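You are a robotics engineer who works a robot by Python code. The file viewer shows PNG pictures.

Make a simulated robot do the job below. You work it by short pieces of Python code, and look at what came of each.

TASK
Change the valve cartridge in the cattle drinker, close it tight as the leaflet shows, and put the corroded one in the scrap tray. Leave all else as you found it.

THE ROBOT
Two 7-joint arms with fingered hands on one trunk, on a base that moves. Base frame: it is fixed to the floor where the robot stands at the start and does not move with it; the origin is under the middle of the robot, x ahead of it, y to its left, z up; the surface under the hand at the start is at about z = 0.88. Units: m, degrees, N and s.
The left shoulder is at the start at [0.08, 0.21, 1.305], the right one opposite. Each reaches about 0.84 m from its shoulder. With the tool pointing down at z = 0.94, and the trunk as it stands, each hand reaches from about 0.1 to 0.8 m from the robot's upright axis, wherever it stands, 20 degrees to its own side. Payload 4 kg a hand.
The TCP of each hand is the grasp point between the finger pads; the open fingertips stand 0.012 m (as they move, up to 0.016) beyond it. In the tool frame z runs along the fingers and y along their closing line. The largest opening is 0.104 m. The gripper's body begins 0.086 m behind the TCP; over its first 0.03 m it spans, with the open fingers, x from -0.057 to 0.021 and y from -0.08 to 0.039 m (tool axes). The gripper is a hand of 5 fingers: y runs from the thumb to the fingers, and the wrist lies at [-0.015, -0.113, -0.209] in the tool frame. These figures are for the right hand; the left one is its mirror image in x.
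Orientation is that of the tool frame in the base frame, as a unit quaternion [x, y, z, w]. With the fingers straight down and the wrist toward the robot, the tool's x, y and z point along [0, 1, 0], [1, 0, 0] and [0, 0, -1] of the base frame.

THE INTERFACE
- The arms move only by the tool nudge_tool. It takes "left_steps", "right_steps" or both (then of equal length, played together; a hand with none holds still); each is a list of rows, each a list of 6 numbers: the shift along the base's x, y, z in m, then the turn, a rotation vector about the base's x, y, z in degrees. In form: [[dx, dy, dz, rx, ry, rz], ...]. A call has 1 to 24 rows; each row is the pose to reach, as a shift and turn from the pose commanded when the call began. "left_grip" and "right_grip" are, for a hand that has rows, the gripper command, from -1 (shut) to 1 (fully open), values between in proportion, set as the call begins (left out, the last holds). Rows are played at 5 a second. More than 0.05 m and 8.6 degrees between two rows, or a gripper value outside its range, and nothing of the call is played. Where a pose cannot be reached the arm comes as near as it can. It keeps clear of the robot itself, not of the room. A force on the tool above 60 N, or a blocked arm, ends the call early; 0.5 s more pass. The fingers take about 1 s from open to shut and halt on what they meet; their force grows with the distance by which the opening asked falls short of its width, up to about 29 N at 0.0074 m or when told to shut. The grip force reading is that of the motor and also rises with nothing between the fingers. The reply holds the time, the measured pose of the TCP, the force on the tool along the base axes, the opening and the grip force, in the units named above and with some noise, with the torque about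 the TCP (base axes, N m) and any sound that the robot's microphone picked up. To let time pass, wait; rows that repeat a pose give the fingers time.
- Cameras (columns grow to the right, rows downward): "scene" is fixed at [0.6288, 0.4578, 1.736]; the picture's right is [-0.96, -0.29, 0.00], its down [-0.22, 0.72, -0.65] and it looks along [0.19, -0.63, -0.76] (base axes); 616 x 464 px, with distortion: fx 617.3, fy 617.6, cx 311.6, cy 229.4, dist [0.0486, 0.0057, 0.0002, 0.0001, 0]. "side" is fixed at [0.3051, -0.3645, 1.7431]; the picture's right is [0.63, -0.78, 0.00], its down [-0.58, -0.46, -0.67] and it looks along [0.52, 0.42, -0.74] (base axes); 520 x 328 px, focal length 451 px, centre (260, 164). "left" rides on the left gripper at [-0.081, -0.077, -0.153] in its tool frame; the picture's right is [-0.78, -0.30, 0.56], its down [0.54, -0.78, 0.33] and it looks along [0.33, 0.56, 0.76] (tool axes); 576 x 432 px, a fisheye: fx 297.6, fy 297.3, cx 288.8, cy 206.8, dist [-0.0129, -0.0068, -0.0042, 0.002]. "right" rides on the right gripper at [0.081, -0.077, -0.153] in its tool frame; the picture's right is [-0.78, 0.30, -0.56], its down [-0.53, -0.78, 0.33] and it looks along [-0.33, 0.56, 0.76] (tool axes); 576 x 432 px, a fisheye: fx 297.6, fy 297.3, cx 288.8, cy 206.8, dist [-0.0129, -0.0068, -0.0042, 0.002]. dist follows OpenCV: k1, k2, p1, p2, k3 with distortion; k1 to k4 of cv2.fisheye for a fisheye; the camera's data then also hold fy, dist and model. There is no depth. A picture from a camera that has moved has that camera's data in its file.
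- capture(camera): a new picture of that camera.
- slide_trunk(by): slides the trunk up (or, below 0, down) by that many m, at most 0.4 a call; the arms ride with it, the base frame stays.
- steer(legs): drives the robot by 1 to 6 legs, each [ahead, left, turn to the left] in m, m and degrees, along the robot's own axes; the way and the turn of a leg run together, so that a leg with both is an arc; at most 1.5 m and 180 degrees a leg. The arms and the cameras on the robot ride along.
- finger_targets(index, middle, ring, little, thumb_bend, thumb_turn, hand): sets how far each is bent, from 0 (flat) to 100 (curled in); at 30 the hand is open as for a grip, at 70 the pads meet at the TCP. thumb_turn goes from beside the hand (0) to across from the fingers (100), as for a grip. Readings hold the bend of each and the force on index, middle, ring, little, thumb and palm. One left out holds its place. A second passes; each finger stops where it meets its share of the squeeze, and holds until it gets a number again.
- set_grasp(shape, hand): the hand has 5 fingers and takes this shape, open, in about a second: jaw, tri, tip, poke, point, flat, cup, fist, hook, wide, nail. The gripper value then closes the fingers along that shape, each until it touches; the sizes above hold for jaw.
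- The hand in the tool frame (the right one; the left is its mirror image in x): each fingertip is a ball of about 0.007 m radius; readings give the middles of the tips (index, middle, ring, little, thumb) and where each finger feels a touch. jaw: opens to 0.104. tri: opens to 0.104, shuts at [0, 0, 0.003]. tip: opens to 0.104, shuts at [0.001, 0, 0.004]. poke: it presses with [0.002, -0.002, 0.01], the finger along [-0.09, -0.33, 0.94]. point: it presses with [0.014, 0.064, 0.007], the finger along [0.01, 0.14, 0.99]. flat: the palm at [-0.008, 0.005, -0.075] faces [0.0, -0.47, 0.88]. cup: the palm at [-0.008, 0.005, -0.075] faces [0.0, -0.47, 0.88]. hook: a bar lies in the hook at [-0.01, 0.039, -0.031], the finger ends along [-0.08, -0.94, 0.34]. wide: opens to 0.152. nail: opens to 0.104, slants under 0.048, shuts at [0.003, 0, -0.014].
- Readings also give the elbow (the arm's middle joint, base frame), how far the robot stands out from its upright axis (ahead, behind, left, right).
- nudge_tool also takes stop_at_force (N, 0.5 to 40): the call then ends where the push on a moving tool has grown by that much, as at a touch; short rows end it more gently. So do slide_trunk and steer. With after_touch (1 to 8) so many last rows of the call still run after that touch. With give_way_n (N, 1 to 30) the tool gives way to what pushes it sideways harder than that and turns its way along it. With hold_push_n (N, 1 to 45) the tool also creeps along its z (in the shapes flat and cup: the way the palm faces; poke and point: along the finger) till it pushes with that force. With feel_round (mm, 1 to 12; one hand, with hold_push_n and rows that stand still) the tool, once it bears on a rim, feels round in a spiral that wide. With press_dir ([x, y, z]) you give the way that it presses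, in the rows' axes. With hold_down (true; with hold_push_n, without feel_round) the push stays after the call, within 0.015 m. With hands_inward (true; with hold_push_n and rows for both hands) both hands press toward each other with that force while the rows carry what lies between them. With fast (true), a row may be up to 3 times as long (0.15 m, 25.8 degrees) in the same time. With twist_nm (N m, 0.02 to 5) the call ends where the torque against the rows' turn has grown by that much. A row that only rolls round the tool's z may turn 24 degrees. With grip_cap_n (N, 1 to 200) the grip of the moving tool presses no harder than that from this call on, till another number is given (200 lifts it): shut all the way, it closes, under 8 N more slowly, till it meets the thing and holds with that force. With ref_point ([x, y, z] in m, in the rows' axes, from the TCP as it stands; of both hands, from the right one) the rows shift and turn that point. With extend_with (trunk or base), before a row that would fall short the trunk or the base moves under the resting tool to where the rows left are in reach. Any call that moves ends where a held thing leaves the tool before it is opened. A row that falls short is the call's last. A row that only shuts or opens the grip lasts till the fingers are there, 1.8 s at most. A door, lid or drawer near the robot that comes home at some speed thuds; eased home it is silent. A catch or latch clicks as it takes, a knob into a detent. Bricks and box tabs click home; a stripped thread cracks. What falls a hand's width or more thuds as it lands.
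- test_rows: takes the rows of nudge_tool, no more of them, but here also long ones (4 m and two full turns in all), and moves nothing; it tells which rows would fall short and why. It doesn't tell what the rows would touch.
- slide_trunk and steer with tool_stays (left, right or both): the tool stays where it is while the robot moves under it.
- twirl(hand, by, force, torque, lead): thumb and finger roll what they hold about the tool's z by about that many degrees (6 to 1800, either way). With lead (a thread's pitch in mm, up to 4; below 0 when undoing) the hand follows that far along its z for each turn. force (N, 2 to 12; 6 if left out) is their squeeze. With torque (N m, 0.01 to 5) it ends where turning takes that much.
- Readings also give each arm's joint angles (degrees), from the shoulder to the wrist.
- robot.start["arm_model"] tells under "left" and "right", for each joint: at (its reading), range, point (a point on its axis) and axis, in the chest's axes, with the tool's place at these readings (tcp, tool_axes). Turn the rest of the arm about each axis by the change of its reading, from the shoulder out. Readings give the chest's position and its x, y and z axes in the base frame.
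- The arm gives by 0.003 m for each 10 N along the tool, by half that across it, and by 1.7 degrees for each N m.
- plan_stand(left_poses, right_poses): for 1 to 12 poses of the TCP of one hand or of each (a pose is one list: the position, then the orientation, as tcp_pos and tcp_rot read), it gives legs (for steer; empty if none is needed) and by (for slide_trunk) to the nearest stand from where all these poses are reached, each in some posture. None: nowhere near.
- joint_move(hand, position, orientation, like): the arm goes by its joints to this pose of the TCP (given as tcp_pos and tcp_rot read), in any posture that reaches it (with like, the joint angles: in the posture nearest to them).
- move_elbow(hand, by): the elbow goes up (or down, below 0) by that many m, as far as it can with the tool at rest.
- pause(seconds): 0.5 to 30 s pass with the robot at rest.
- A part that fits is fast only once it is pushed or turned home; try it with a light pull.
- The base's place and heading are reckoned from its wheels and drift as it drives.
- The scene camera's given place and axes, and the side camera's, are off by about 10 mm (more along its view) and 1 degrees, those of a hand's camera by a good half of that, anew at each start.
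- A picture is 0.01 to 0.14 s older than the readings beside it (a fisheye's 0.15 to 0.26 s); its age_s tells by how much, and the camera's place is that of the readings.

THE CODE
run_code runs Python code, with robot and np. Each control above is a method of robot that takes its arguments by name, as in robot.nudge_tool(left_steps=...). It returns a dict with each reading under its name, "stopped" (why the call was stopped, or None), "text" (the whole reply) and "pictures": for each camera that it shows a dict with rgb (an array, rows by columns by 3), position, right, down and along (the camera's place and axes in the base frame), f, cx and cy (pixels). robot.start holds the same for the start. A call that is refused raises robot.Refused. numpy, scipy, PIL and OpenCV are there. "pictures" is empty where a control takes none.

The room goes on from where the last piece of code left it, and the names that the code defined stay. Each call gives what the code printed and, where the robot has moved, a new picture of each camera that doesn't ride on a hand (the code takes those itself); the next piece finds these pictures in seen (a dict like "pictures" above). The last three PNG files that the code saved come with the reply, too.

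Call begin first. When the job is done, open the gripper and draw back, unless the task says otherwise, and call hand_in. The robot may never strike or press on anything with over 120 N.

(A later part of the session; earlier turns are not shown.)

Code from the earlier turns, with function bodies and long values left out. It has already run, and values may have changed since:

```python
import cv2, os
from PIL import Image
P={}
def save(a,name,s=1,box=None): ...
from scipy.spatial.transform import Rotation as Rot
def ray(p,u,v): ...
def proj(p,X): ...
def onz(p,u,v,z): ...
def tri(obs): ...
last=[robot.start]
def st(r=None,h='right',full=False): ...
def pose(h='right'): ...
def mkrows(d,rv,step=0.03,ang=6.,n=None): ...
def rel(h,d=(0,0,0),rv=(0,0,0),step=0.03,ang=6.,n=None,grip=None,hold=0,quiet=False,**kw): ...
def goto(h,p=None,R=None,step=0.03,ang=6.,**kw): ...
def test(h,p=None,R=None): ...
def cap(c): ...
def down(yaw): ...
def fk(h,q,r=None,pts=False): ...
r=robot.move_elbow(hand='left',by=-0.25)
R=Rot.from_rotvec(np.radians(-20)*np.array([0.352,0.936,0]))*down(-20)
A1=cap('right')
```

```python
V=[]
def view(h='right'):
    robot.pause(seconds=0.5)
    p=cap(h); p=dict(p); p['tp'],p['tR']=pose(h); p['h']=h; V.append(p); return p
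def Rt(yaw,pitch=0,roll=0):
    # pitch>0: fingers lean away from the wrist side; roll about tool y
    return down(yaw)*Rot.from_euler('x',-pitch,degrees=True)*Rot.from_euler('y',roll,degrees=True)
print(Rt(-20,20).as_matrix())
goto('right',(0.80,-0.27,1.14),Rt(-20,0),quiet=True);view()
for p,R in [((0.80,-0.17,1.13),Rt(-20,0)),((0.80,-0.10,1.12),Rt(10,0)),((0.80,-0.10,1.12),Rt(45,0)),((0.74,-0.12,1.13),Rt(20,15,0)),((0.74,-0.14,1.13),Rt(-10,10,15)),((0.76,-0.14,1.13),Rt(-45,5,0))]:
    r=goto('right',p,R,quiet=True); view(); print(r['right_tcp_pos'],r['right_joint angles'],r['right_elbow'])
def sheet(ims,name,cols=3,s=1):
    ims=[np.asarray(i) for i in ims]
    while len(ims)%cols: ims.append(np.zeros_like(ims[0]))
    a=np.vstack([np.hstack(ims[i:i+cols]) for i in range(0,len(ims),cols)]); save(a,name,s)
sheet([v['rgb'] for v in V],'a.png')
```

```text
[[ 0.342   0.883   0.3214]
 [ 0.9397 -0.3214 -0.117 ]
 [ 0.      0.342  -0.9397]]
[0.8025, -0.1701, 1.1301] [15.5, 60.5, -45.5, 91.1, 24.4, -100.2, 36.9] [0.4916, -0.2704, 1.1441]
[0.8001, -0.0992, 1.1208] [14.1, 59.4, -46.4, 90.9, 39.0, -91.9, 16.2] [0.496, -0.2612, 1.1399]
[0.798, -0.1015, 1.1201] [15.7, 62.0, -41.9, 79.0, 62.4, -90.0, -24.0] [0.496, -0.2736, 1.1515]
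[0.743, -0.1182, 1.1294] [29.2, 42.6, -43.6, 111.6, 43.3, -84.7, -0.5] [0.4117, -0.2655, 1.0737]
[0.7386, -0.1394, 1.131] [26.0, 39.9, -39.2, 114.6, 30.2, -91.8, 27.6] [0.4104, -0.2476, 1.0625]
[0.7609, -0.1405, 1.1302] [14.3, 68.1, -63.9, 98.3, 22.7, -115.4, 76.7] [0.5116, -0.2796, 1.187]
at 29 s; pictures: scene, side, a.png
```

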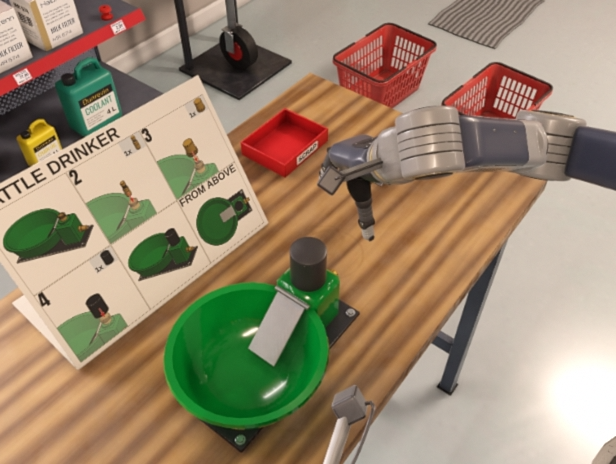

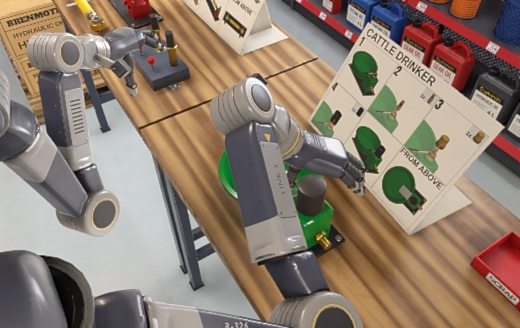

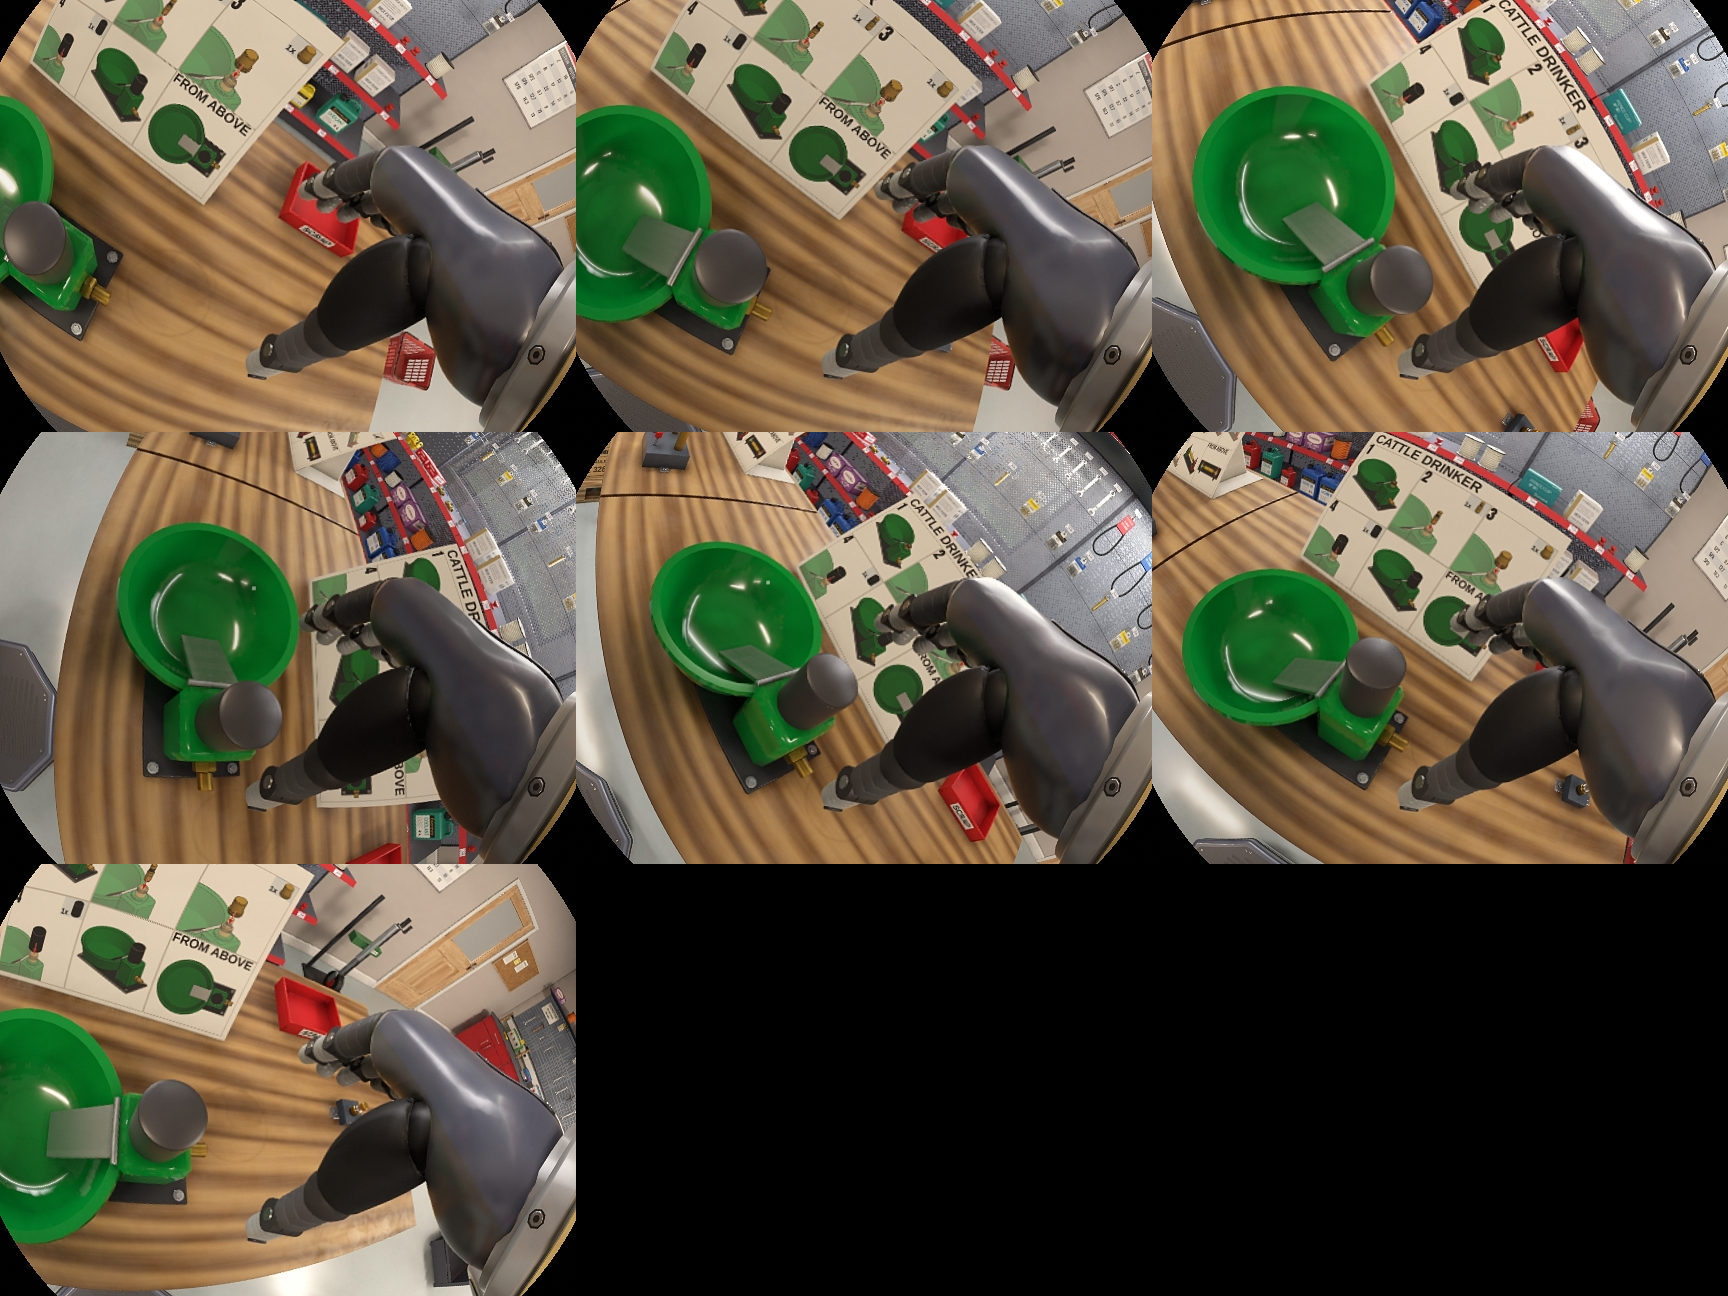

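```python
from scipy.optimize import least_squares
def camrays(p,uv):
    uv=np.atleast_2d(uv).astype(float)
    xd=(uv[:,0]-p['cx'])/p['f']; yd=(uv[:,1]-p['cy'])/p['fy']
    td=np.hypot(xd,yd)+1e-12;t=td.copy();k=p['dist']
    for _ in range(20): t=td/(1+k[0]*t**2+k[1]*t**4+k[2]*t**6+k[3]*t**8)
    return np.c_[np.sin(t)*xd/td,np.sin(t)*yd/td,np.cos(t)]
def camR(p): return np.c_[p['right'],p['down'],p['along']]
for v in V:
    print(v['tR'].inv().apply(v['position']-v['tp']), (v['tR'].inv()*Rot.from_matrix(camR(v))).as_rotvec())
mask=np.zeros((432,576),np.uint8);cv2.circle(mask,(289,207),310,255,-1)
cv2.fillPoly(mask,[np.array([(292,180),(380,138),(430,140),(576,250),(576,432),(470,432),(420,325),(255,390),(238,355),(310,290),(345,235),(305,220)])],0)
sift=cv2.SIFT_create(contrastThreshold=0.02)
def feats(v):
    g=cv2.cvtColor(v['rgb'],cv2.COLOR_RGB2GRAY)
    g2=cv2.resize(g,None,fx=2,fy=2,interpolation=cv2.INTER_CUBIC)
    k,d=sift.detectAndCompute(g2,cv2.resize(mask,None,fx=2,fy=2,interpolation=cv2.INTER_NEAREST))
    v['uv']=(np.array([x.pt for x in k])-0.25+0.5)/2-0.5; v['des']=d; v['cr']=camrays(v,v['uv'])
def matchall(VV):
    M=[]
    bf=cv2.BFMatcher()
    for i in range(len(VV)):
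        for j in range(i+1,len(VV)):
            a,b=VV[i],VV[j]
            if np.linalg.norm(a['position']-b['position'])<0.02: continue
            m=[x for x,y in bf.knnMatch(a['des'],b['des'],k=2) if x.distance<0.7*y.distance]
            if not m: continue
            ia=np.array([x.queryIdx for x in m]);ib=np.array([x.trainIdx for x in m])
            da=a['cr'][ia]@camR(a).T;db=b['cr'][ib]@camR(b).T
            t=b['position']-a['position'];t/=np.linalg.norm(t)
            e=np.einsum('ij,ij->i',np.cross(t,da),db)
            ok=np.abs(e)<0.03
            M.append((i,j,a['cr'][ia][ok],b['cr'][ib][ok]))
    return M
VV=V
for v in VV: feats(v)
M=matchall(VV)
print([(i,j,len(a)) for i,j,a,b in M])
def corr(v,x,y=None):
    R=camR(v);
    R2=R@Rot.from_rotvec(x[3:6]).as_matrix(); o=v['position']+R@x[:3]
    if y is not None:
        dR=Rot.from_rotvec(y[3:]).as_matrix(); R2=dR@R2; o=v['tp']+dR@(o-v['tp'])+y[:3]
    return o,R2
def res(x,per):
    C=[corr(v,x,x[6+6*i:12+6*i] if per else None) for i,v in enumerate(VV)]
    out=[]
    for i,j,a,b in M:
        da=a@C[i][1].T;db=b@C[j][1].T;t=C[j][0]-C[i][0];t/=np.linalg.norm(t)
        na=np.cross(t,da);nb=np.cross(t,db)
        e=np.einsum('ij,ij->i',na,db)/np.sqrt((na**2).sum(1)+(nb**2).sum(1))
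        out.append(e*297/0.3)
    out.append(x[:3]/0.005);out.append(x[3:6]/0.01)
    if per: out.append((x[6:].reshape(-1,6)/np.array([3e-4]*3+[1e-3]*3)).ravel())
    return np.concatenate(out)
for per in (False,True):
    x0=np.zeros(6+6*len(VV)*per)
    s=least_squares(res,x0,args=(per,),loss='soft_l1',x_scale=0.001)
    print(np.median(np.abs(res(x0,per)))*.3,np.median(np.abs(s.fun))*.3,s.x[:6],np.sqrt(np.diag(np.linalg.inv(s.jac.T@s.jac)))[:6])
    if per: print(s.x[6:].reshape(-1,6))
```

```text
[ 0.0815 -0.0764 -0.1538] [-0.6712  0.6749  2.5074]
[ 0.0817 -0.077  -0.1534] [-0.6752  0.6701  2.5091]
[ 0.0827 -0.0775 -0.1529] [-0.672   0.673   2.5102]
[ 0.0818 -0.0742 -0.1527] [-0.6745  0.6719  2.5097]
[ 0.0831 -0.0764 -0.1533] [-0.671   0.671   2.5082]
[ 0.0819 -0.0776 -0.1525] [-0.6722  0.6713  2.5077]
[ 0.0803 -0.0786 -0.1518] [-0.6721  0.6734  2.5043]
[(0, 1, 416), (0, 2, 73), (0, 3, 44), (0, 4, 28), (0, 5, 183), (0, 6, 263), (1, 2, 136), (1, 3, 35), (1, 4, 45), (1, 5, 202), (1, 6, 306), (2, 3, 141), (2, 4, 205), (2, 5, 339), (2, 6, 82), (3, 4, 215), (3, 5, 186), (3, 6, 36), (4, 5, 275), (4, 6, 53), (5, 6, 127)]
0.7679073050424082 0.3709099819867016 [-0.0011  0.0033  0.0081  0.0184  0.0051  0.0042] [0.0002 0.0001 0.0002 0.0002 0.0003 0.0003]
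0.7448853739317907 0.17754792694156143 [-0.001   0.0024  0.008   0.0174  0.0058  0.007 ] [0.001  0.001  0.0018 0.0016 0.0013 0.0018]
[[ 0.0001 -0.0008 -0.0006  0.001   0.002  -0.0005]
 [-0.0009  0.0001  0.0001  0.0001  0.      0.0006]
 [ 0.0001 -0.0003  0.0001 -0.0011 -0.0003  0.0011]
 [-0.001   0.0003  0.0012  0.0002  0.0007  0.0027]
 [ 0.0001 -0.     -0.0001  0.      0.0001 -0.0017]
 [ 0.0007 -0.0001 -0.001   0.     -0.0003  0.0001]
 [ 0.0001  0.0007  0.0002 -0.0015 -0.0014 -0.0049]]
at 29 s; pictures: none, as the robot has not moved
```

```python
for i in range(5):
    r=robot.capture(camera='right'); p=r['pictures']['right']
    print(r.get('t'),r.get('right_tcp_pos'),r.get('right_tcp_rot'),p['position'],p['along'],p['right'])
print(r.keys())
for i in range(4):
    r=robot.pause(seconds=0.5); print(r['t'],r['right_tcp_pos'],r['right_tcp_rot'],r['right_joint angles'],r['chest position'],r['chest axes'],r['robot x, y, heading'])
```

```text
None None None [ 0.754  -0.0194  1.275 ] [ 0.1989 -0.6728 -0.7126] [-0.3725 -0.7244  0.58  ]
None None None [ 0.754  -0.0194  1.275 ] [ 0.1989 -0.6728 -0.7126] [-0.3725 -0.7244  0.58  ]
None None None [ 0.754  -0.0194  1.275 ] [ 0.1989 -0.6728 -0.7126] [-0.3725 -0.7244  0.58  ]
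None None None [ 0.754  -0.0194  1.275 ] [ 0.1989 -0.6728 -0.7126] [-0.3725 -0.7244  0.58  ]
None None None [ 0.754  -0.0194  1.275 ] [ 0.1989 -0.6728 -0.7126] [-0.3725 -0.7244  0.58  ]
dict_keys(['stopped', 'text', 'taken', 'pictures'])
29.3 [0.761, -0.1405, 1.1301] [0.924, 0.381, 0.015, 0.038] [14.3, 68.1, -64.0, 98.3, 22.7, -115.4, 76.7] [0.2993, 0.1145, 1.3079] [[0.9366, -0.3504, -0.0024], [0.3504, 0.9366, -0.0002], [0.0023, -0.0006, 1.0]] [0.2957, 0.1176, -20.6]
29.8 [0.761, -0.1405, 1.1301] [0.924, 0.381, 0.015, 0.038] [14.3, 68.1, -64.0, 98.3, 22.7, -115.4, 76.7] [0.2993, 0.1145, 1.3079] [[0.9366, -0.3504, -0.0024], [0.3504, 0.9366, -0.0002], [0.0023, -0.0006, 1.0]] [0.2957, 0.1176, -20.6]
30.4 [0.761, -0.1405, 1.1301] [0.924, 0.381, 0.015, 0.038] [14.3, 68.1, -64.0, 98.3, 22.7, -115.4, 76.7] [0.2993, 0.1145, 1.3079] [[0.9366, -0.3504, -0.0024], [0.3504, 0.9366, -0.0002], [0.0023, -0.0006, 1.0]] [0.2957, 0.1176, -20.6]
30.9 [0.761, -0.1405, 1.1301] [0.924, 0.381, 0.015, 0.038] [14.3, 68.1, -63.9, 98.3, 22.7, -115.4, 76.7] [0.2993, 0.1145, 1.3079] [[0.9366, -0.3504, -0.0024], [0.3504, 0.9366, -0.0002], [0.0023, -0.0006, 1.0]] [0.2957, 0.1176, -20.6]
at 31 s; pictures: scene, side
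```

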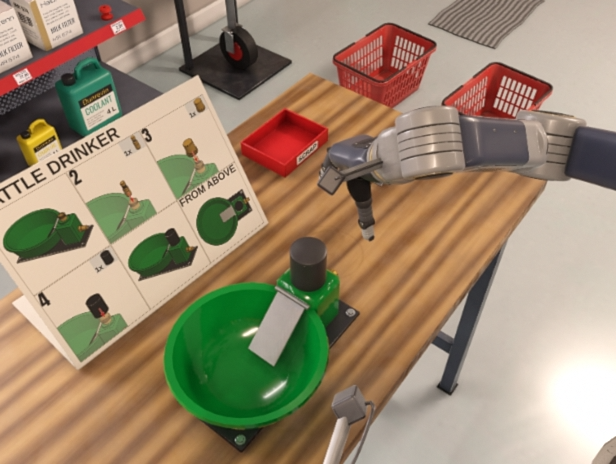

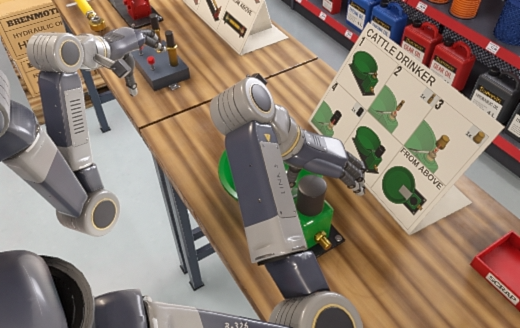

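```python
Rm=Rot.concatenate([v['tR'].inv()*Rot.from_matrix(camR(v)) for v in V]).mean()
pm=np.mean([v['tR'].inv().apply(v['position']-v['tp']) for v in V],0)
def fromtcp(v):
    w=dict(v);R=(v['tR']*Rm).as_matrix();w['position']=v['tp']+v['tR'].apply(pm);w['right'],w['down'],w['along']=R.T;return w
VV=[fromtcp(v) for v in V]
for per in (False,True):
    x0=np.zeros(6+6*len(VV)*per)
    s=least_squares(res,x0,args=(per,),loss='soft_l1',x_scale=0.001)
    print(np.median(np.abs(res(x0,per)))*.3,np.median(np.abs(s.fun))*.3,s.x[:6],np.sqrt(np.diag(np.linalg.inv(s.jac.T@s.jac)))[:6])
    if per: print(s.x[6:].reshape(-1,6))
print(pm,Rm.as_matrix().T)
```

```text
0.9186123455893882 0.35926935252695474 [0.0031 0.0037 0.0105 0.0133 0.0066 0.0143] [0.0002 0.0002 0.0002 0.0002 0.0003 0.0003]
0.9024355856202427 0.17884349919257664 [0.0001 0.0032 0.0115 0.0152 0.0072 0.0108] [0.0009 0.0007 0.0012 0.002  0.0016 0.0025]
[[ 0.001  -0.0001 -0.      0.0024  0.0002  0.0009]
 [-0.0009 -0.0002  0.0004 -0.0003  0.0015 -0.0009]
 [-0.0008 -0.0004  0.0001  0.0007 -0.0004 -0.0002]
 [ 0.      0.0002  0.0012  0.0004 -0.0001  0.001 ]
 [-0.0001  0.0006 -0.0001 -0.0004  0.0009 -0.0008]
 [ 0.0008 -0.0001 -0.0013 -0.0004 -0.0005  0.0009]
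 [ 0.0001  0.0004 -0.001  -0.0021 -0.0004 -0.0012]]
[ 0.0818 -0.0768 -0.1529] [[-0.7771  0.2953 -0.5557]
 [-0.5337 -0.7773  0.3332]
 [-0.3335  0.5556  0.7617]]
at 31 s; pictures: none, as the robot has not moved
```

```python
XC=np.array([-0.0005,0.003,0.009,0.0165,0.006,0.008])
def fix(v,x=None):
    o,R=corr(v,XC if x is None else x);w=dict(v);w['position']=o;w['right'],w['down'],w['along']=R.T;return w
def view(h='right',keep=True):
    last[0]=robot.pause(seconds=0.5)
    p=dict(cap(h)); p['tp'],p['tR']=pose(h); p['h']=h; p['tips']=np.array(last[0][h+'_fingertips'])
    if keep: V.append(p)
    return p
def draw(p,pts,box,s,name=None,curves=(),col=(0,255,255)):
    a=p['rgb'][box[1]:box[3],box[0]:box[2]]
    a=cv2.resize(a,None,fx=s,fy=s,interpolation=cv2.INTER_CUBIC)
    f=lambda X:((proj(p,X)-box[:2]+0.5)*s-0.5)
    for X in pts:
        u=f(X);cv2.drawMarker(a,(int(round(u[0])),int(round(u[1]))),col,cv2.MARKER_CROSS,10,1)
    for C in curves:
        for X in C:
            u=f(X);cv2.circle(a,(int(round(u[0])),int(round(u[1]))),1,col,-1)
    if name: Image.fromarray(a).save(name)
    return a
def circ(c,r,n=36,R=None):
    t=np.linspace(0,2*np.pi,n,endpoint=False);x=np.c_[r*np.cos(t),r*np.sin(t),0*t]
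    if R is not None: x=R.apply(x)
    return np.array(c)+x
def ball(p,c,r=0.007):
    d=c-p['position'];d/=np.linalg.norm(d);R=Rot.align_vectors([d],[[0,0,1]])[0];return circ(c,r,24,R)
v=V[1];tips=v['tp']+v['tR'].apply(np.array(last[0]['right_fingertips']))
ims=[]
for w in (fromtcp(v),fix(fromtcp(v))):
    ims.append(draw(w,tips,(230,150,390,400),4,curves=[ball(w,t) for t in tips]))
sheet(ims,'a.png',2)
cen=[(34,238),(152,264),(248,279),(249,282),(252,251),(224,233),(173,250)]
X,e=tri([(fix(v),*c) for v,c in zip(V,cen)]);print(X,e)
ims=[]
for v,c in zip(V,cen):
    b=(max(0,c[0]-70),c[1]-60,max(0,c[0]-70)+130,c[1]+70)
    ims.append(draw(fix(v),[X],b,3.5,curves=[circ(X,0.022),circ(X-[0,0,0.065],0.022)]))
sheet(ims,'b.png',4)
```

```text
[ 0.8035 -0.1016  1.0515] [0.0014, 0.0023, 0.0007, 0.0022, 0.0016, 0.0011, 0.001]
at 31 s; pictures: a.png, b.png
```

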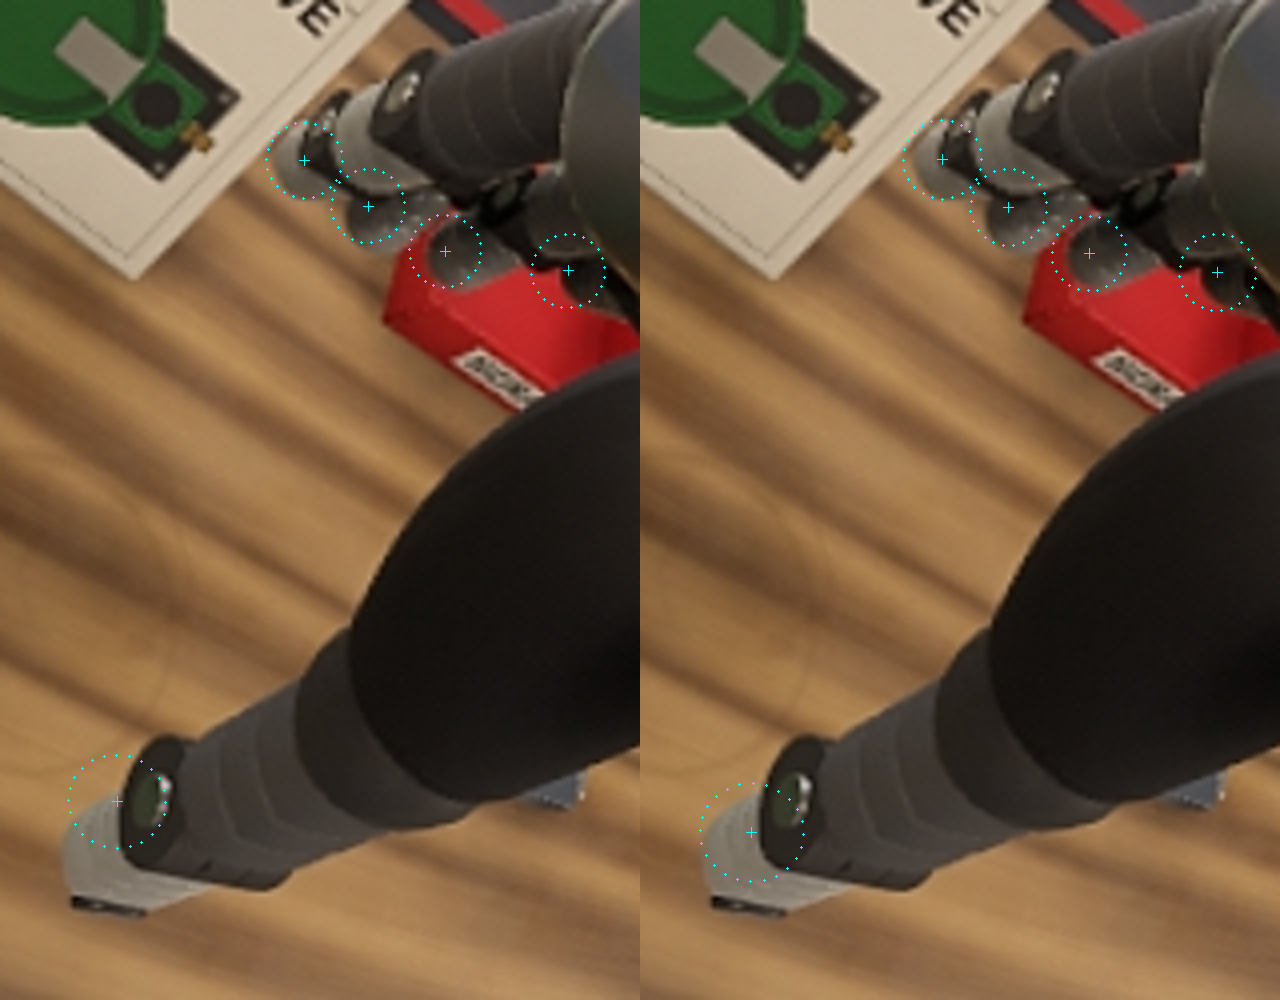

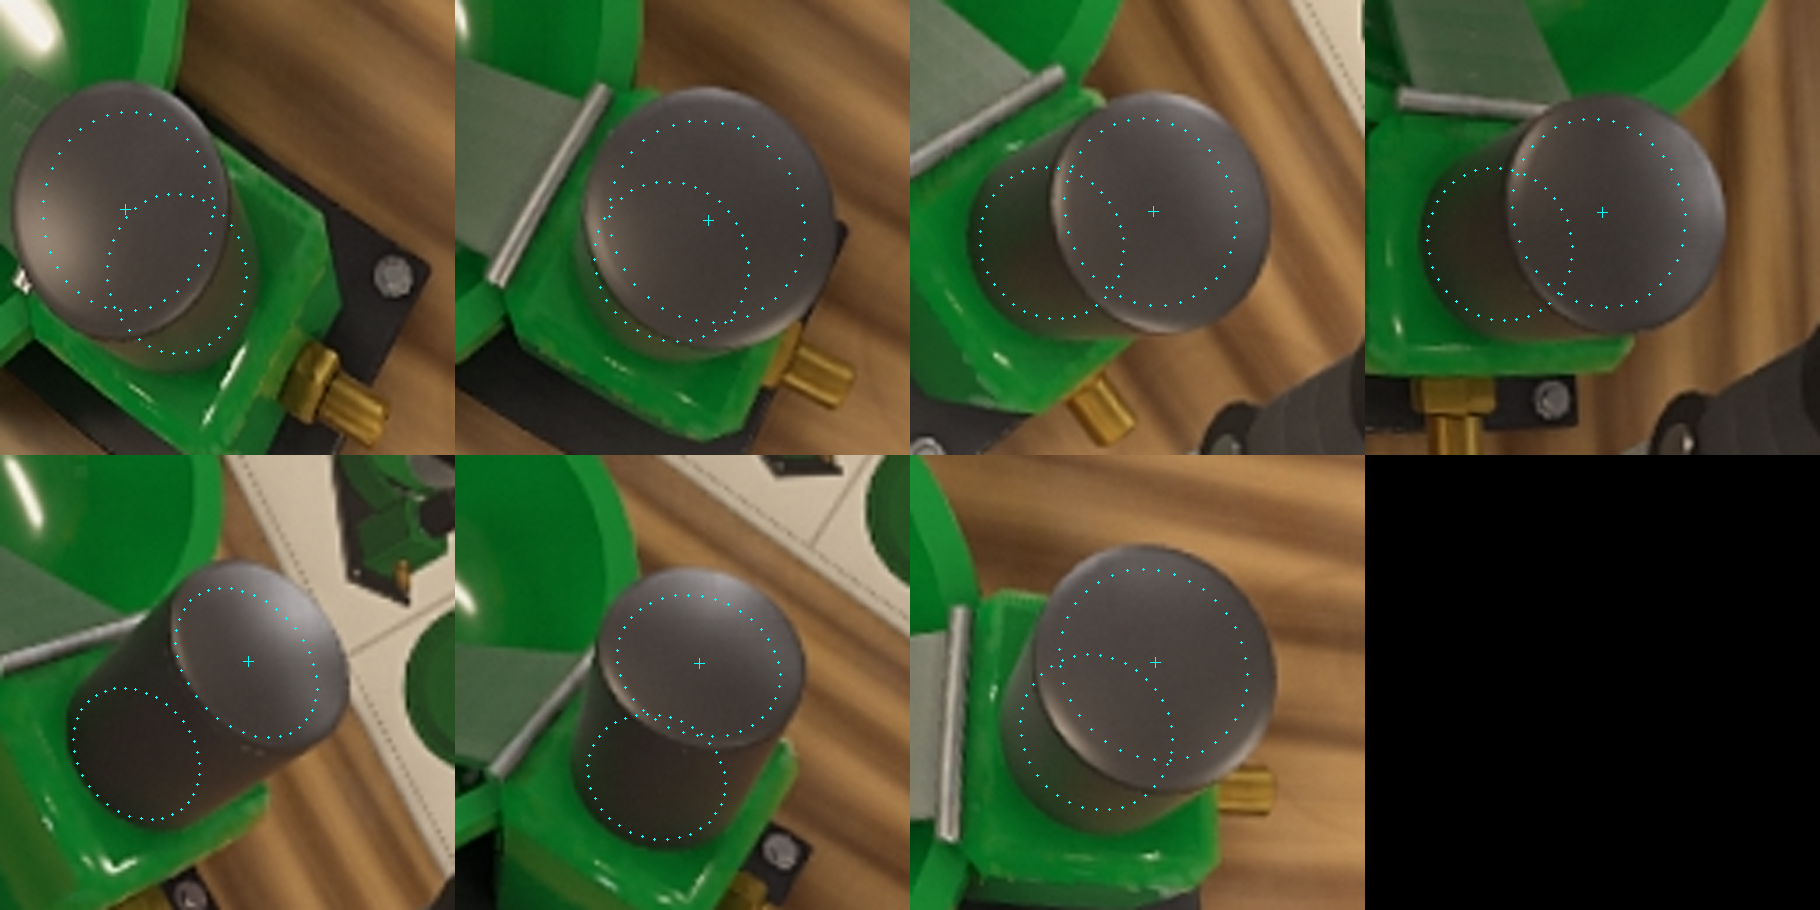

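```python
rim=[[(125,81),(231,200),(115,341),(13,210)],[(708,86),(834,220),(715,350),(584,210)],[(1160,91),(1271,215),(1170,333),(1052,205)],[(1610,93),(1726,215),(1622,332),(1508,205)],[(235,560),(349,675),(280,749),(171,630)],[(700,568),(806,665),(710,746),(598,650)],[(1155,544),(1277,675),(1165,793),(1036,660)]]
obs=[]
for i,(v,c) in enumerate(zip(V,cen)):
    b=np.array([max(0,c[0]-70),c[1]-60]);off=np.array([455*(i%4),455*(i//4)])
    obs.append((v,[(np.array(q)-off+0.5)/3.5-0.5+b for q in rim[i]]))
def fitcirc(obs,x0,f=fix,z=None):
    def rs(x):
        return [np.linalg.norm(onz(f(v),*u,x[2] if z is None else z)[:2]-x[:2])-x[3] for v,us in obs for u in us]
    s=least_squares(rs,x0,x_scale=0.001);return s.x,np.round(s.fun*1000,1)
print(fitcirc(obs,[0.8,-0.1,1.05,0.027]))
print(fitcirc(obs,[0.8,-0.1,1.05,0.027],lambda v:fix(fromtcp(v))))
# table height via plate bolts
b1=[(0,77,328),(1,152,344),(2,182,350),(3,152,336),(4,175,351),(5,211,346),(6,180,331)]
print(tri([(fix(V[i]),u,v) for i,u,v in b1]))
print(tri([(fix(fromtcp(V[i])),u,v) for i,u,v in b1]))
lc=[(0,204,204),(1,264,219),(5,336,246),(6,225,175)]
print(tri([(fix(V[i]),u,v) for i,u,v in lc]))
```

```text
(array([ 0.8026, -0.1017,  1.0588,  0.0276]), array([-0.4,  0. ,  1.1, -0.1,  1. , -0.7, -0.1,  0.2,  0. ,  0.3,  0.3,
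       -0.3, -0.8,  2.2,  0.2, -2.6, -0.4,  0.6,  0.1, -0.8, -0.8, -0.4,
        0.4,  0.4, -1.6, -1.4,  2.3,  1.2]))
(array([ 0.803 , -0.1023,  1.0587,  0.0276]), array([-1.6, -1. ,  2. ,  0.8,  1.3, -1.8, -0.4,  1.2,  0.3,  0.8,  0.1,
       -0.9, -2.4,  0.5,  1.8, -0.7, -1.1,  1.2,  0.8, -1.3,  0.1, -0.4,
       -0.5,  0.3,  0.5, -2.1,  0.6,  1.9]))
(array([ 0.7366, -0.1295,  0.891 ]), [0.0011, 0.0002, 0.0007, 0.0009, 0.0008, 0.0002, 0.0014])
(array([ 0.7369, -0.1301,  0.8909]), [0.0011, 0.0013, 0.0002, 0.002, 0.0016, 0.0008, 0.0007])
(array([ 0.9324, -0.2796,  0.9127]), [0.0027, 0.0076, 0.0201, 0.0099])
at 31 s; pictures: none, as the robot has not moved
```

```python
AX=np.array([0.8028,-0.102])
def settle(h,p,R,tol=0.0006,n=3):
    for i in range(n):
        p0,R0=pose(h)
        if np.linalg.norm(p0-p)<tol and (R*R0.inv()).magnitude()<np.radians(0.3): break
        goto(h,p,R,quiet=True,hold=1)
    p0,R0=pose(h);print('at',p0,'rot err',np.degrees((R0*R.inv()).as_rotvec()).round(2))
goto('right',(*AX,1.11),down(5),quiet=True)
r=robot.set_grasp(shape='tri',hand='right');st(r);print(r['right_fingertips'],r['right_bend'])
settle('right',np.r_[AX,1.10],down(5))
v=view();save(v['rgb'],'a.png',2)
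```

```text
t 34.0 stop: None pos [ 0.7989 -0.1023  1.11  ] rot [0.675 0.738 0.003 0.001] F [-0.2, -0.4, 0.4] T [0.0, 0.01, 0.02] w 0.1021 gf 0.1
[[0.0079, 0.0578, 0.0026], [-0.0092, 0.059, 0.0039], [-0.0254, -0.0065, -0.052], [-0.0358, -0.0089, -0.0547], [-0.0006, -0.0591, 0.0027]] [31.0, 30.0, 93.0, 92.0, 30.0, 97.0]
at [ 0.8017 -0.1036  1.1014] rot err [-0.09  0.24  0.11]
at 37 s; pictures: scene, side, a.png
```

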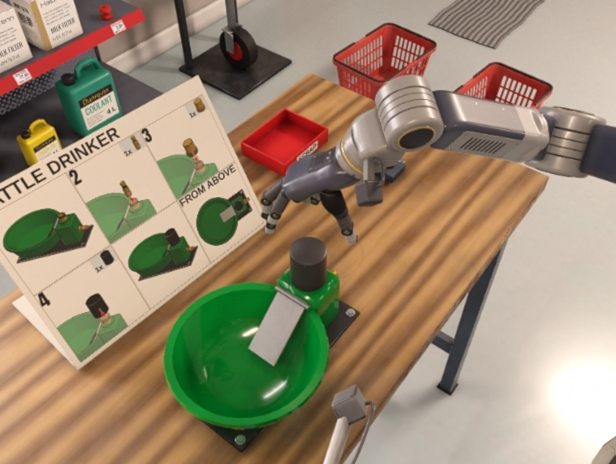

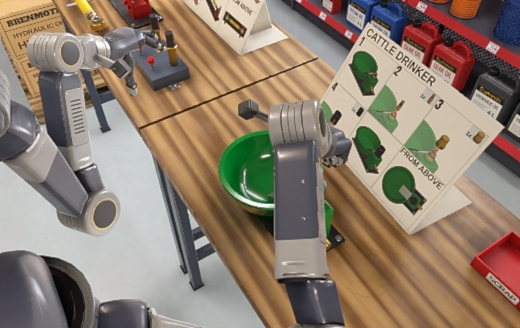

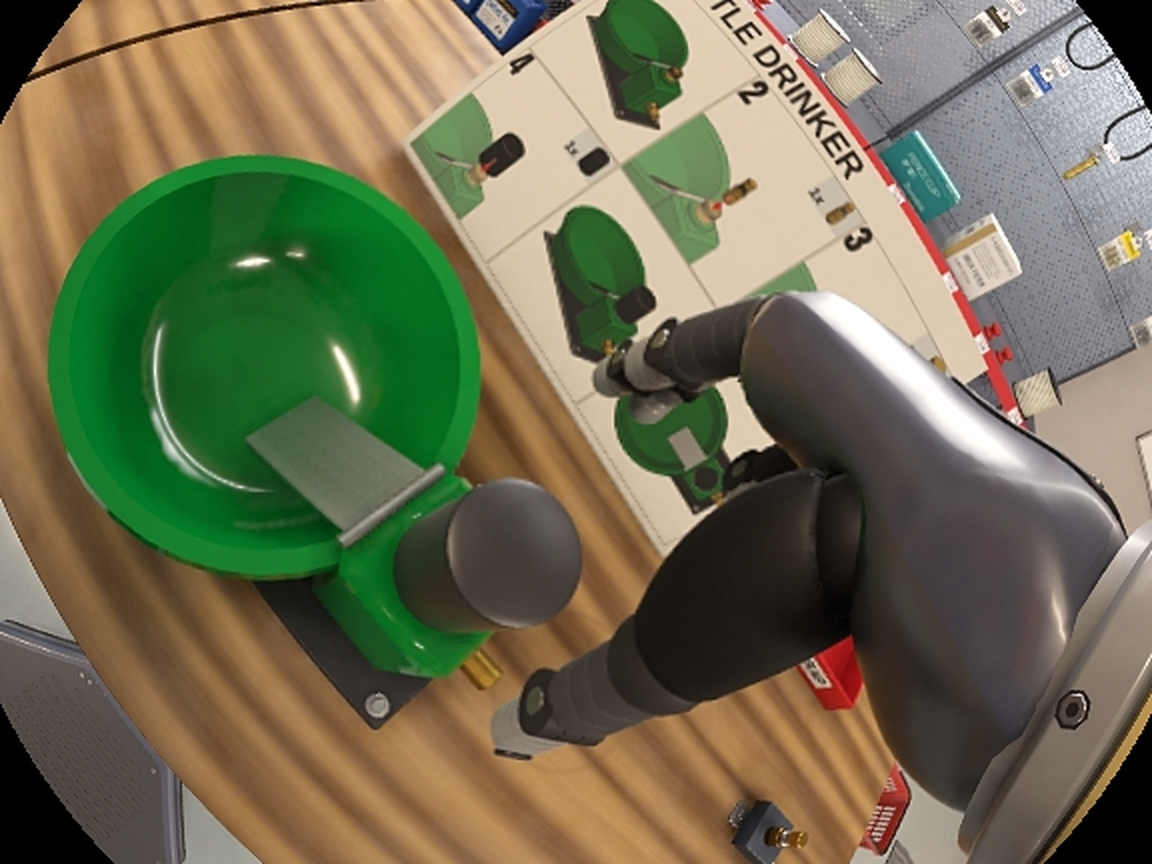

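```python
r=goto('right',(*AX,1.04),down(5),step=0.01,stop_at_force=5)
v=view();st()
w=fix(v)
draw(w,[v['tp']],(150,130,400,400),4,'a.png',curves=[circ((*AX,1.0587),0.0276)])
```

```text
t 39.6 stop: None pos [ 0.803  -0.0996  1.0387] rot [ 0.675  0.737  0.001 -0.001] F [0.0, 0.1, -0.3] T [0.01, -0.01, 0.01] w 0.1021 gf 0.1
    right joints allow a turn about the tool's z of: [140.0, -120.0]
t 40.1 stop: None pos [ 0.803  -0.0993  1.039 ] rot [ 0.675  0.737  0.001 -0.001] F [-0.1, 0.1, -0.4] T [0.02, 0.01, 0.02] w 0.1021 gf 0.0
at 40 s; pictures: scene, side, a.png
```

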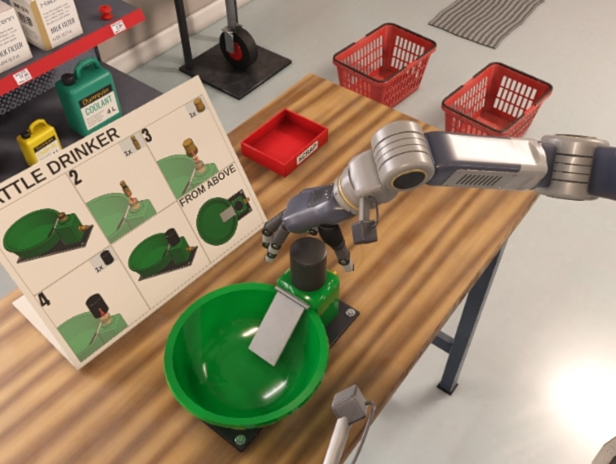

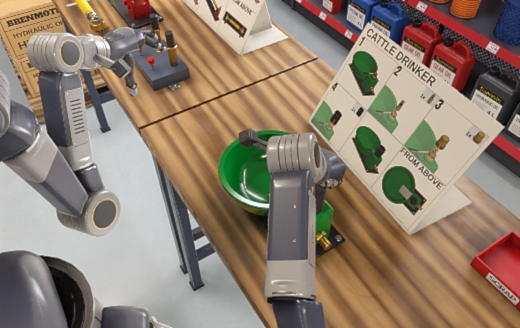

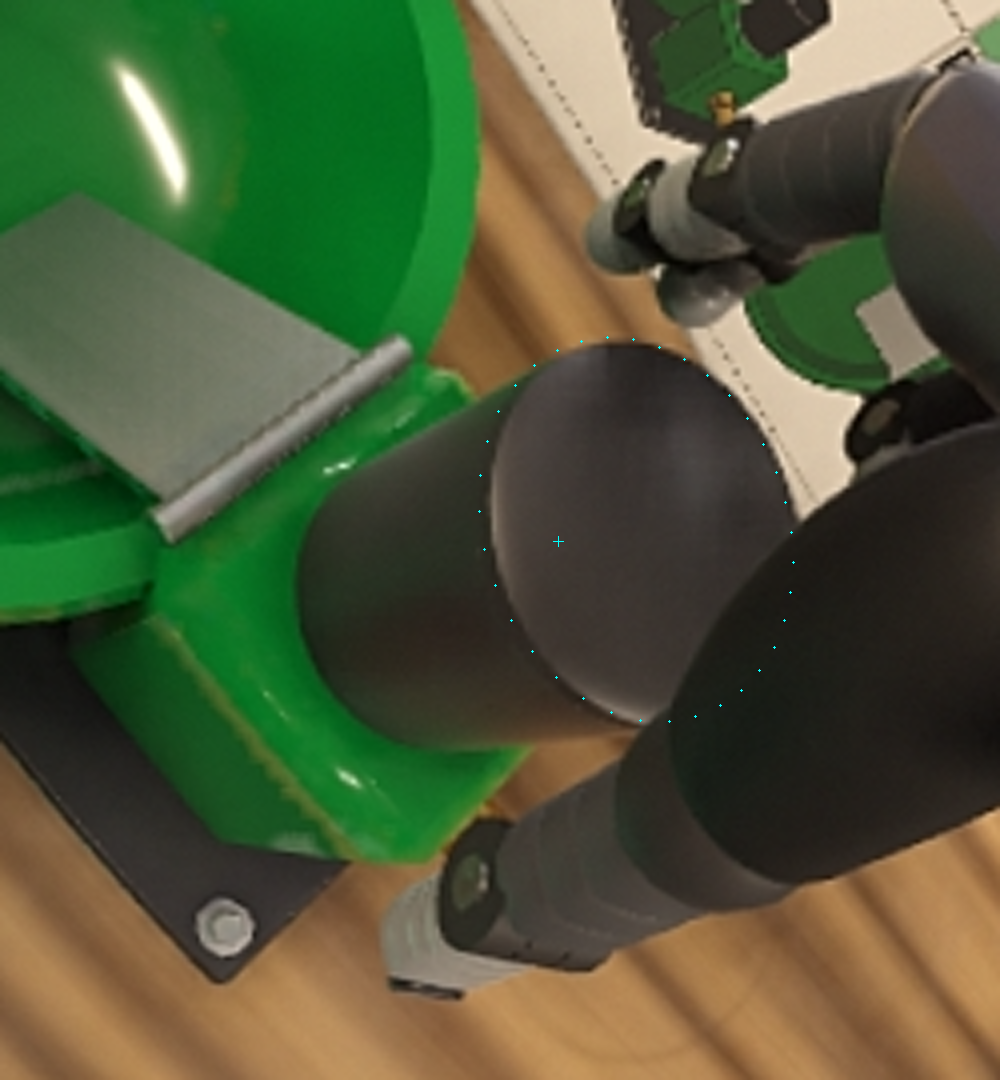

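```python
for d in [(0,-0.001,0),(0,-0.001,0),(0,-0.001,0)]:
    r=rel('right',d,hold=2); r=robot.pause(seconds=0.5); last[0]=r; print(r['right_tcp_pos'],r['right_joint angles'],r['chest position'])
```

```text
t 40.7 stop: None pos [ 0.8043 -0.0999  1.0388] rot [ 0.675  0.737  0.001 -0.001] F [0.9, 0.1, 0.0] T [-0.02, -0.01, 0.01] w 0.1021 gf 0.1
    right joints allow a turn about the tool's z of: [140.0, -120.0]
[0.8042, -0.1, 1.0388] [23.2, 58.9, -68.2, 89.7, 39.1, -75.6, 28.7] [0.2983, 0.1145, 1.3055]
t 41.9 stop: None pos [ 0.8051 -0.1007  1.0382] rot [ 0.675  0.737  0.001 -0.001] F [0.1, -1.5, 0.0] T [-0.02, 0.05, -0.04] w 0.1021 gf 0.1
    right joints allow a turn about the tool's z of: [140.0, -120.0]
[0.805, -0.1006, 1.0383] [23.3, 58.8, -68.2, 89.6, 39.1, -75.5, 28.6] [0.2983, 0.1145, 1.3055]
t 43.1 stop: None pos [ 0.8049 -0.1022  1.0372] rot [ 0.675  0.737  0.001 -0.001] F [1.0, -0.2, -0.4] T [-0.04, 0.0, 0.0] w 0.1021 gf 0.0
    right joints allow a turn about the tool's z of: [140.0, -120.0]
[0.8049, -0.1021, 1.0372] [23.4, 58.7, -68.2, 89.5, 39.2, -75.3, 28.4] [0.2983, 0.1144, 1.3055]
at 44 s; pictures: scene, side
```

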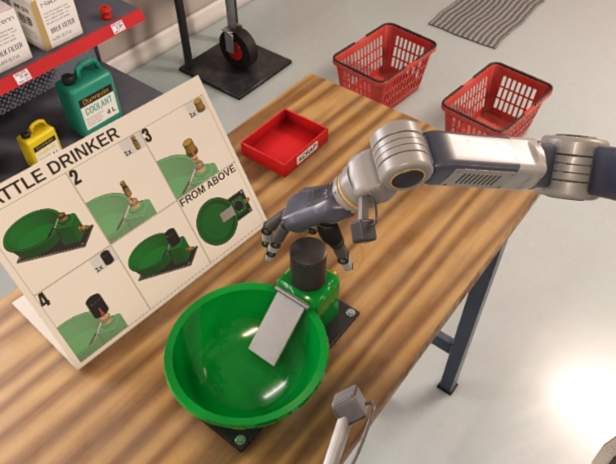

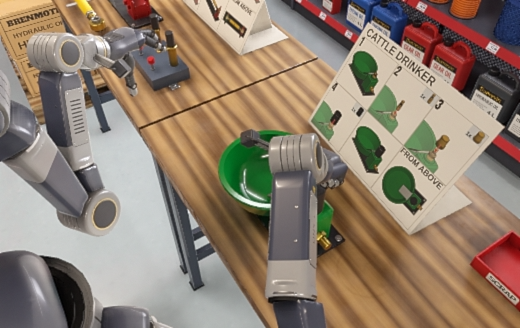

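```python
def camtcp(v):
    R=Rot.from_matrix(camR(v))*Rm.inv(); return v['position']-R.apply(pm)
def shift(a,b,box):
    ga=cv2.cvtColor(a['rgb'],cv2.COLOR_RGB2GRAY)[box[1]:box[3],box[0]:box[2]].astype(np.float32)
    gb=cv2.cvtColor(b['rgb'],cv2.COLOR_RGB2GRAY)[box[1]:box[3],box[0]:box[2]].astype(np.float32)
    W=np.eye(2,3,dtype=np.float32)
    cv2.findTransformECC(ga,gb,W,cv2.MOTION_TRANSLATION,(3,100,1e-6),None,3);return W[:,2]
v0=V[-1];Xh=np.array([0.815,-0.06,0.995])
print(proj(fix(v0),Xh))
bx=(180,200,260,280)
def rep(v):
    print('tcp',v['tp'],'cam',camtcp(v),'img',shift(v0,v,bx).round(2),'pred cam',(proj(fix(v),Xh)-proj(fix(v0),Xh)).round(2),'pred tcp',(proj(fix(fromtcp(v)),Xh)-proj(fix(fromtcp(v0)),Xh)).round(2))
rep(v0);rep(view(keep=False))
for d in [(-0.001,0,0),(-0.001,0,0),(0,0,0),(0,0,0.001),(0,0,0.001)]:
    r=rel('right',d,hold=2,quiet=True);rep(view(keep=False))
```

```text
[218.9747 232.6407]
tcp [ 0.803  -0.0993  1.039 ] cam [ 0.8032 -0.0996  1.0399] img [-0.  0.] pred cam [0. 0.] pred tcp [0. 0.]
tcp [ 0.8049 -0.1021  1.0372] cam [ 0.8056 -0.1014  1.0372] img [-3.05 -0.14] pred cam [-2.25  0.03] pred tcp [-3.53 -0.97]
tcp [ 0.8032 -0.1035  1.0388] cam [ 0.8043 -0.1035  1.0376] img [-3.06 -1.9 ] pred cam [-3.96 -2.97] pred tcp [-4.76 -3.33]
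tcp [ 0.8031 -0.1021  1.0384] cam [ 0.8029 -0.1027  1.0392] img [-2.54 -2.88] pred cam [-3.04 -3.15] pred tcp [-2.92 -2.44]
tcp [ 0.8031 -0.1021  1.0383] cam [ 0.8029 -0.1027  1.0392] img [-2.49 -2.89] pred cam [-3.02 -3.17] pred tcp [-2.87 -2.48]
tcp [ 0.8028 -0.102   1.0381] cam [ 0.803  -0.1024  1.0393] img [-3.28 -2.3 ] pred cam [-2.75 -2.6 ] pred tcp [-2.46 -2.8 ]
tcp [ 0.8026 -0.1026  1.0405] cam [ 0.8027 -0.103   1.0413] img [-4.45 -3.36] pred cam [-4.18 -2.66] pred tcp [-4.18 -2.54]
at 50 s; pictures: scene, side
```

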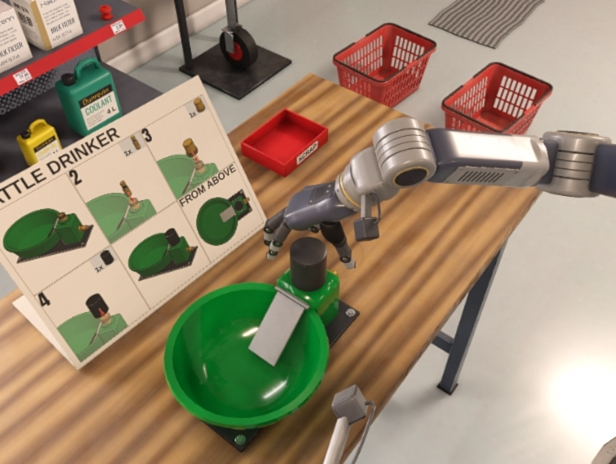

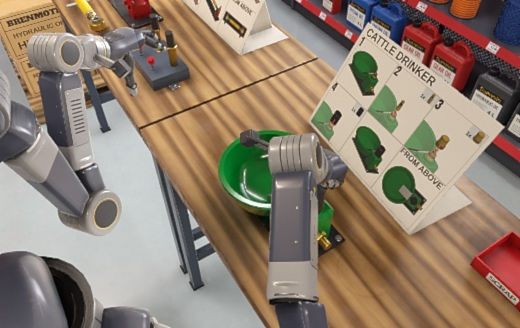

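```python
def grip(h,g,n=3,**kw):
    r=robot.nudge_tool(**{h+'_steps':[[0]*6]*n,h+'_grip':g},**kw);st(r,h)
    print('   tips',r[h+'_fingertips'],'ff',r[h+'_finger forces'],[(k,r[k]) for k in r if 'touch' in k]);return r
r=grip('right',-1,n=6,grip_cap_n=15)
v=view();print(last[0]['text'])
VCOV=v
draw(fix(v),[v['tp']],(150,130,400,400),4,'a.png',curves=[circ((*AX,1.0587),0.0276)]);
```

```text
t 53.2 stop: None pos [ 0.8026 -0.1042  1.041 ] rot [ 0.675  0.738  0.001 -0.001] F [0.7, 0.0, 0.1] T [0.03, -0.02, 0.09] w 0.0486 gf 15.2
    right joints allow a turn about the tool's z of: [140.0, -130.0]
   tips [[0.0093, 0.0334, 0.0043], [-0.0095, 0.0334, 0.0049], [-0.0246, -0.0057, -0.064], [-0.0355, -0.0085, -0.0688], [0.0, -0.0299, 0.0029]] ff [7.1, 7.2, 0.0, 0.1, 13.1, 0.0] [('right_touch', [[0.0081, 0.0292, 0.0039], [-0.0079, 0.0284, 0.0042], None, None, [0.0006, -0.0249, 0.0031]])]
t: 53.7
left_tcp_pos: [0.7952, 0.3282, 1.1425]
left_tcp_rot: [0.634, 0.747, 0.153, 0.128]
left_ft_force: [0.5, -0.3, 0.2]
left_mean force: [0.33, -0.31, -0.07]
left_ft_torque: [-0.02, 0.01, -0.02]
left_gripper_width: 0.1036
left_grasp_force: 0.2
left_shape: jaw
left_bend: [30.0, 30.0, 30.0, 30.0, 30.0, 97.0]
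left_finger forces: [0.0, 0.0, 0.0, 0.0, 0.0, 0.0]
left_fingertips: [[-0.0056, 0.0578, 0.0028], [0.0106, 0.0593, 0.0043], [0.0274, 0.0597, -0.0002], [0.0431, 0.056, -0.0199], [0.0007, -0.059, 0.0016]]
left_joint angles: [-11.8, 20.7, 45.5, 140.5, -5.7, -94.7, -14.2]
left_elbow: [0.5137, 0.2248, 1.0186]
right_tcp_pos: [0.8026, -0.1042, 1.041]
right_tcp_rot: [0.675, 0.738, 0.001, -0.001]
right_ft_force: [2.1, 0.1, 0.6]
right_mean force: [1.66, -0.03, 0.33]
right_ft_torque: [0.03, 0.03, 0.05]
right_gripper_width: 0.0486
right_grasp_force: 15.2
right_shape: tri
right_bend: [49.0, 50.0, 100.0, 100.0, 53.0, 100.0]
right_finger forces: [7.2, 7.2, 0.0, 0.1, 13.0, 0.1]
right_fingertips: [[0.0093, 0.0334, 0.0043], [-0.0095, 0.0334, 0.0049], [-0.0248, -0.005, -0.0652], [-0.0372, -0.0056, -0.0701], [0.0, -0.0299, 0.0029]]
right_touch: [[0.0072, 0.0291, 0.0043], [-0.0078, 0.0288, 0.0049], -, -, [0.0015, -0.0248, 0.0032]]
right_joint angles: [24.2, 59.6, -68.9, 90.3, 40.2, -75.5, 28.9]
right_elbow: [0.464, -0.303, 1.1465]
trunk travel left (down, up): [-0.68, 0.16]
robot x, y, heading: [0.2957, 0.1176, -20.6]
stands out: [0.62, 0.27, 0.444, 0.405]
chest position: [0.2989, 0.1145, 1.3041]
chest axes: [[0.9366, -0.3504, -0.0027], [0.3504, 0.9366, -0.0002], [0.0026, -0.0007, 1.0]]
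at 54 s; pictures: scene, side, a.png
```

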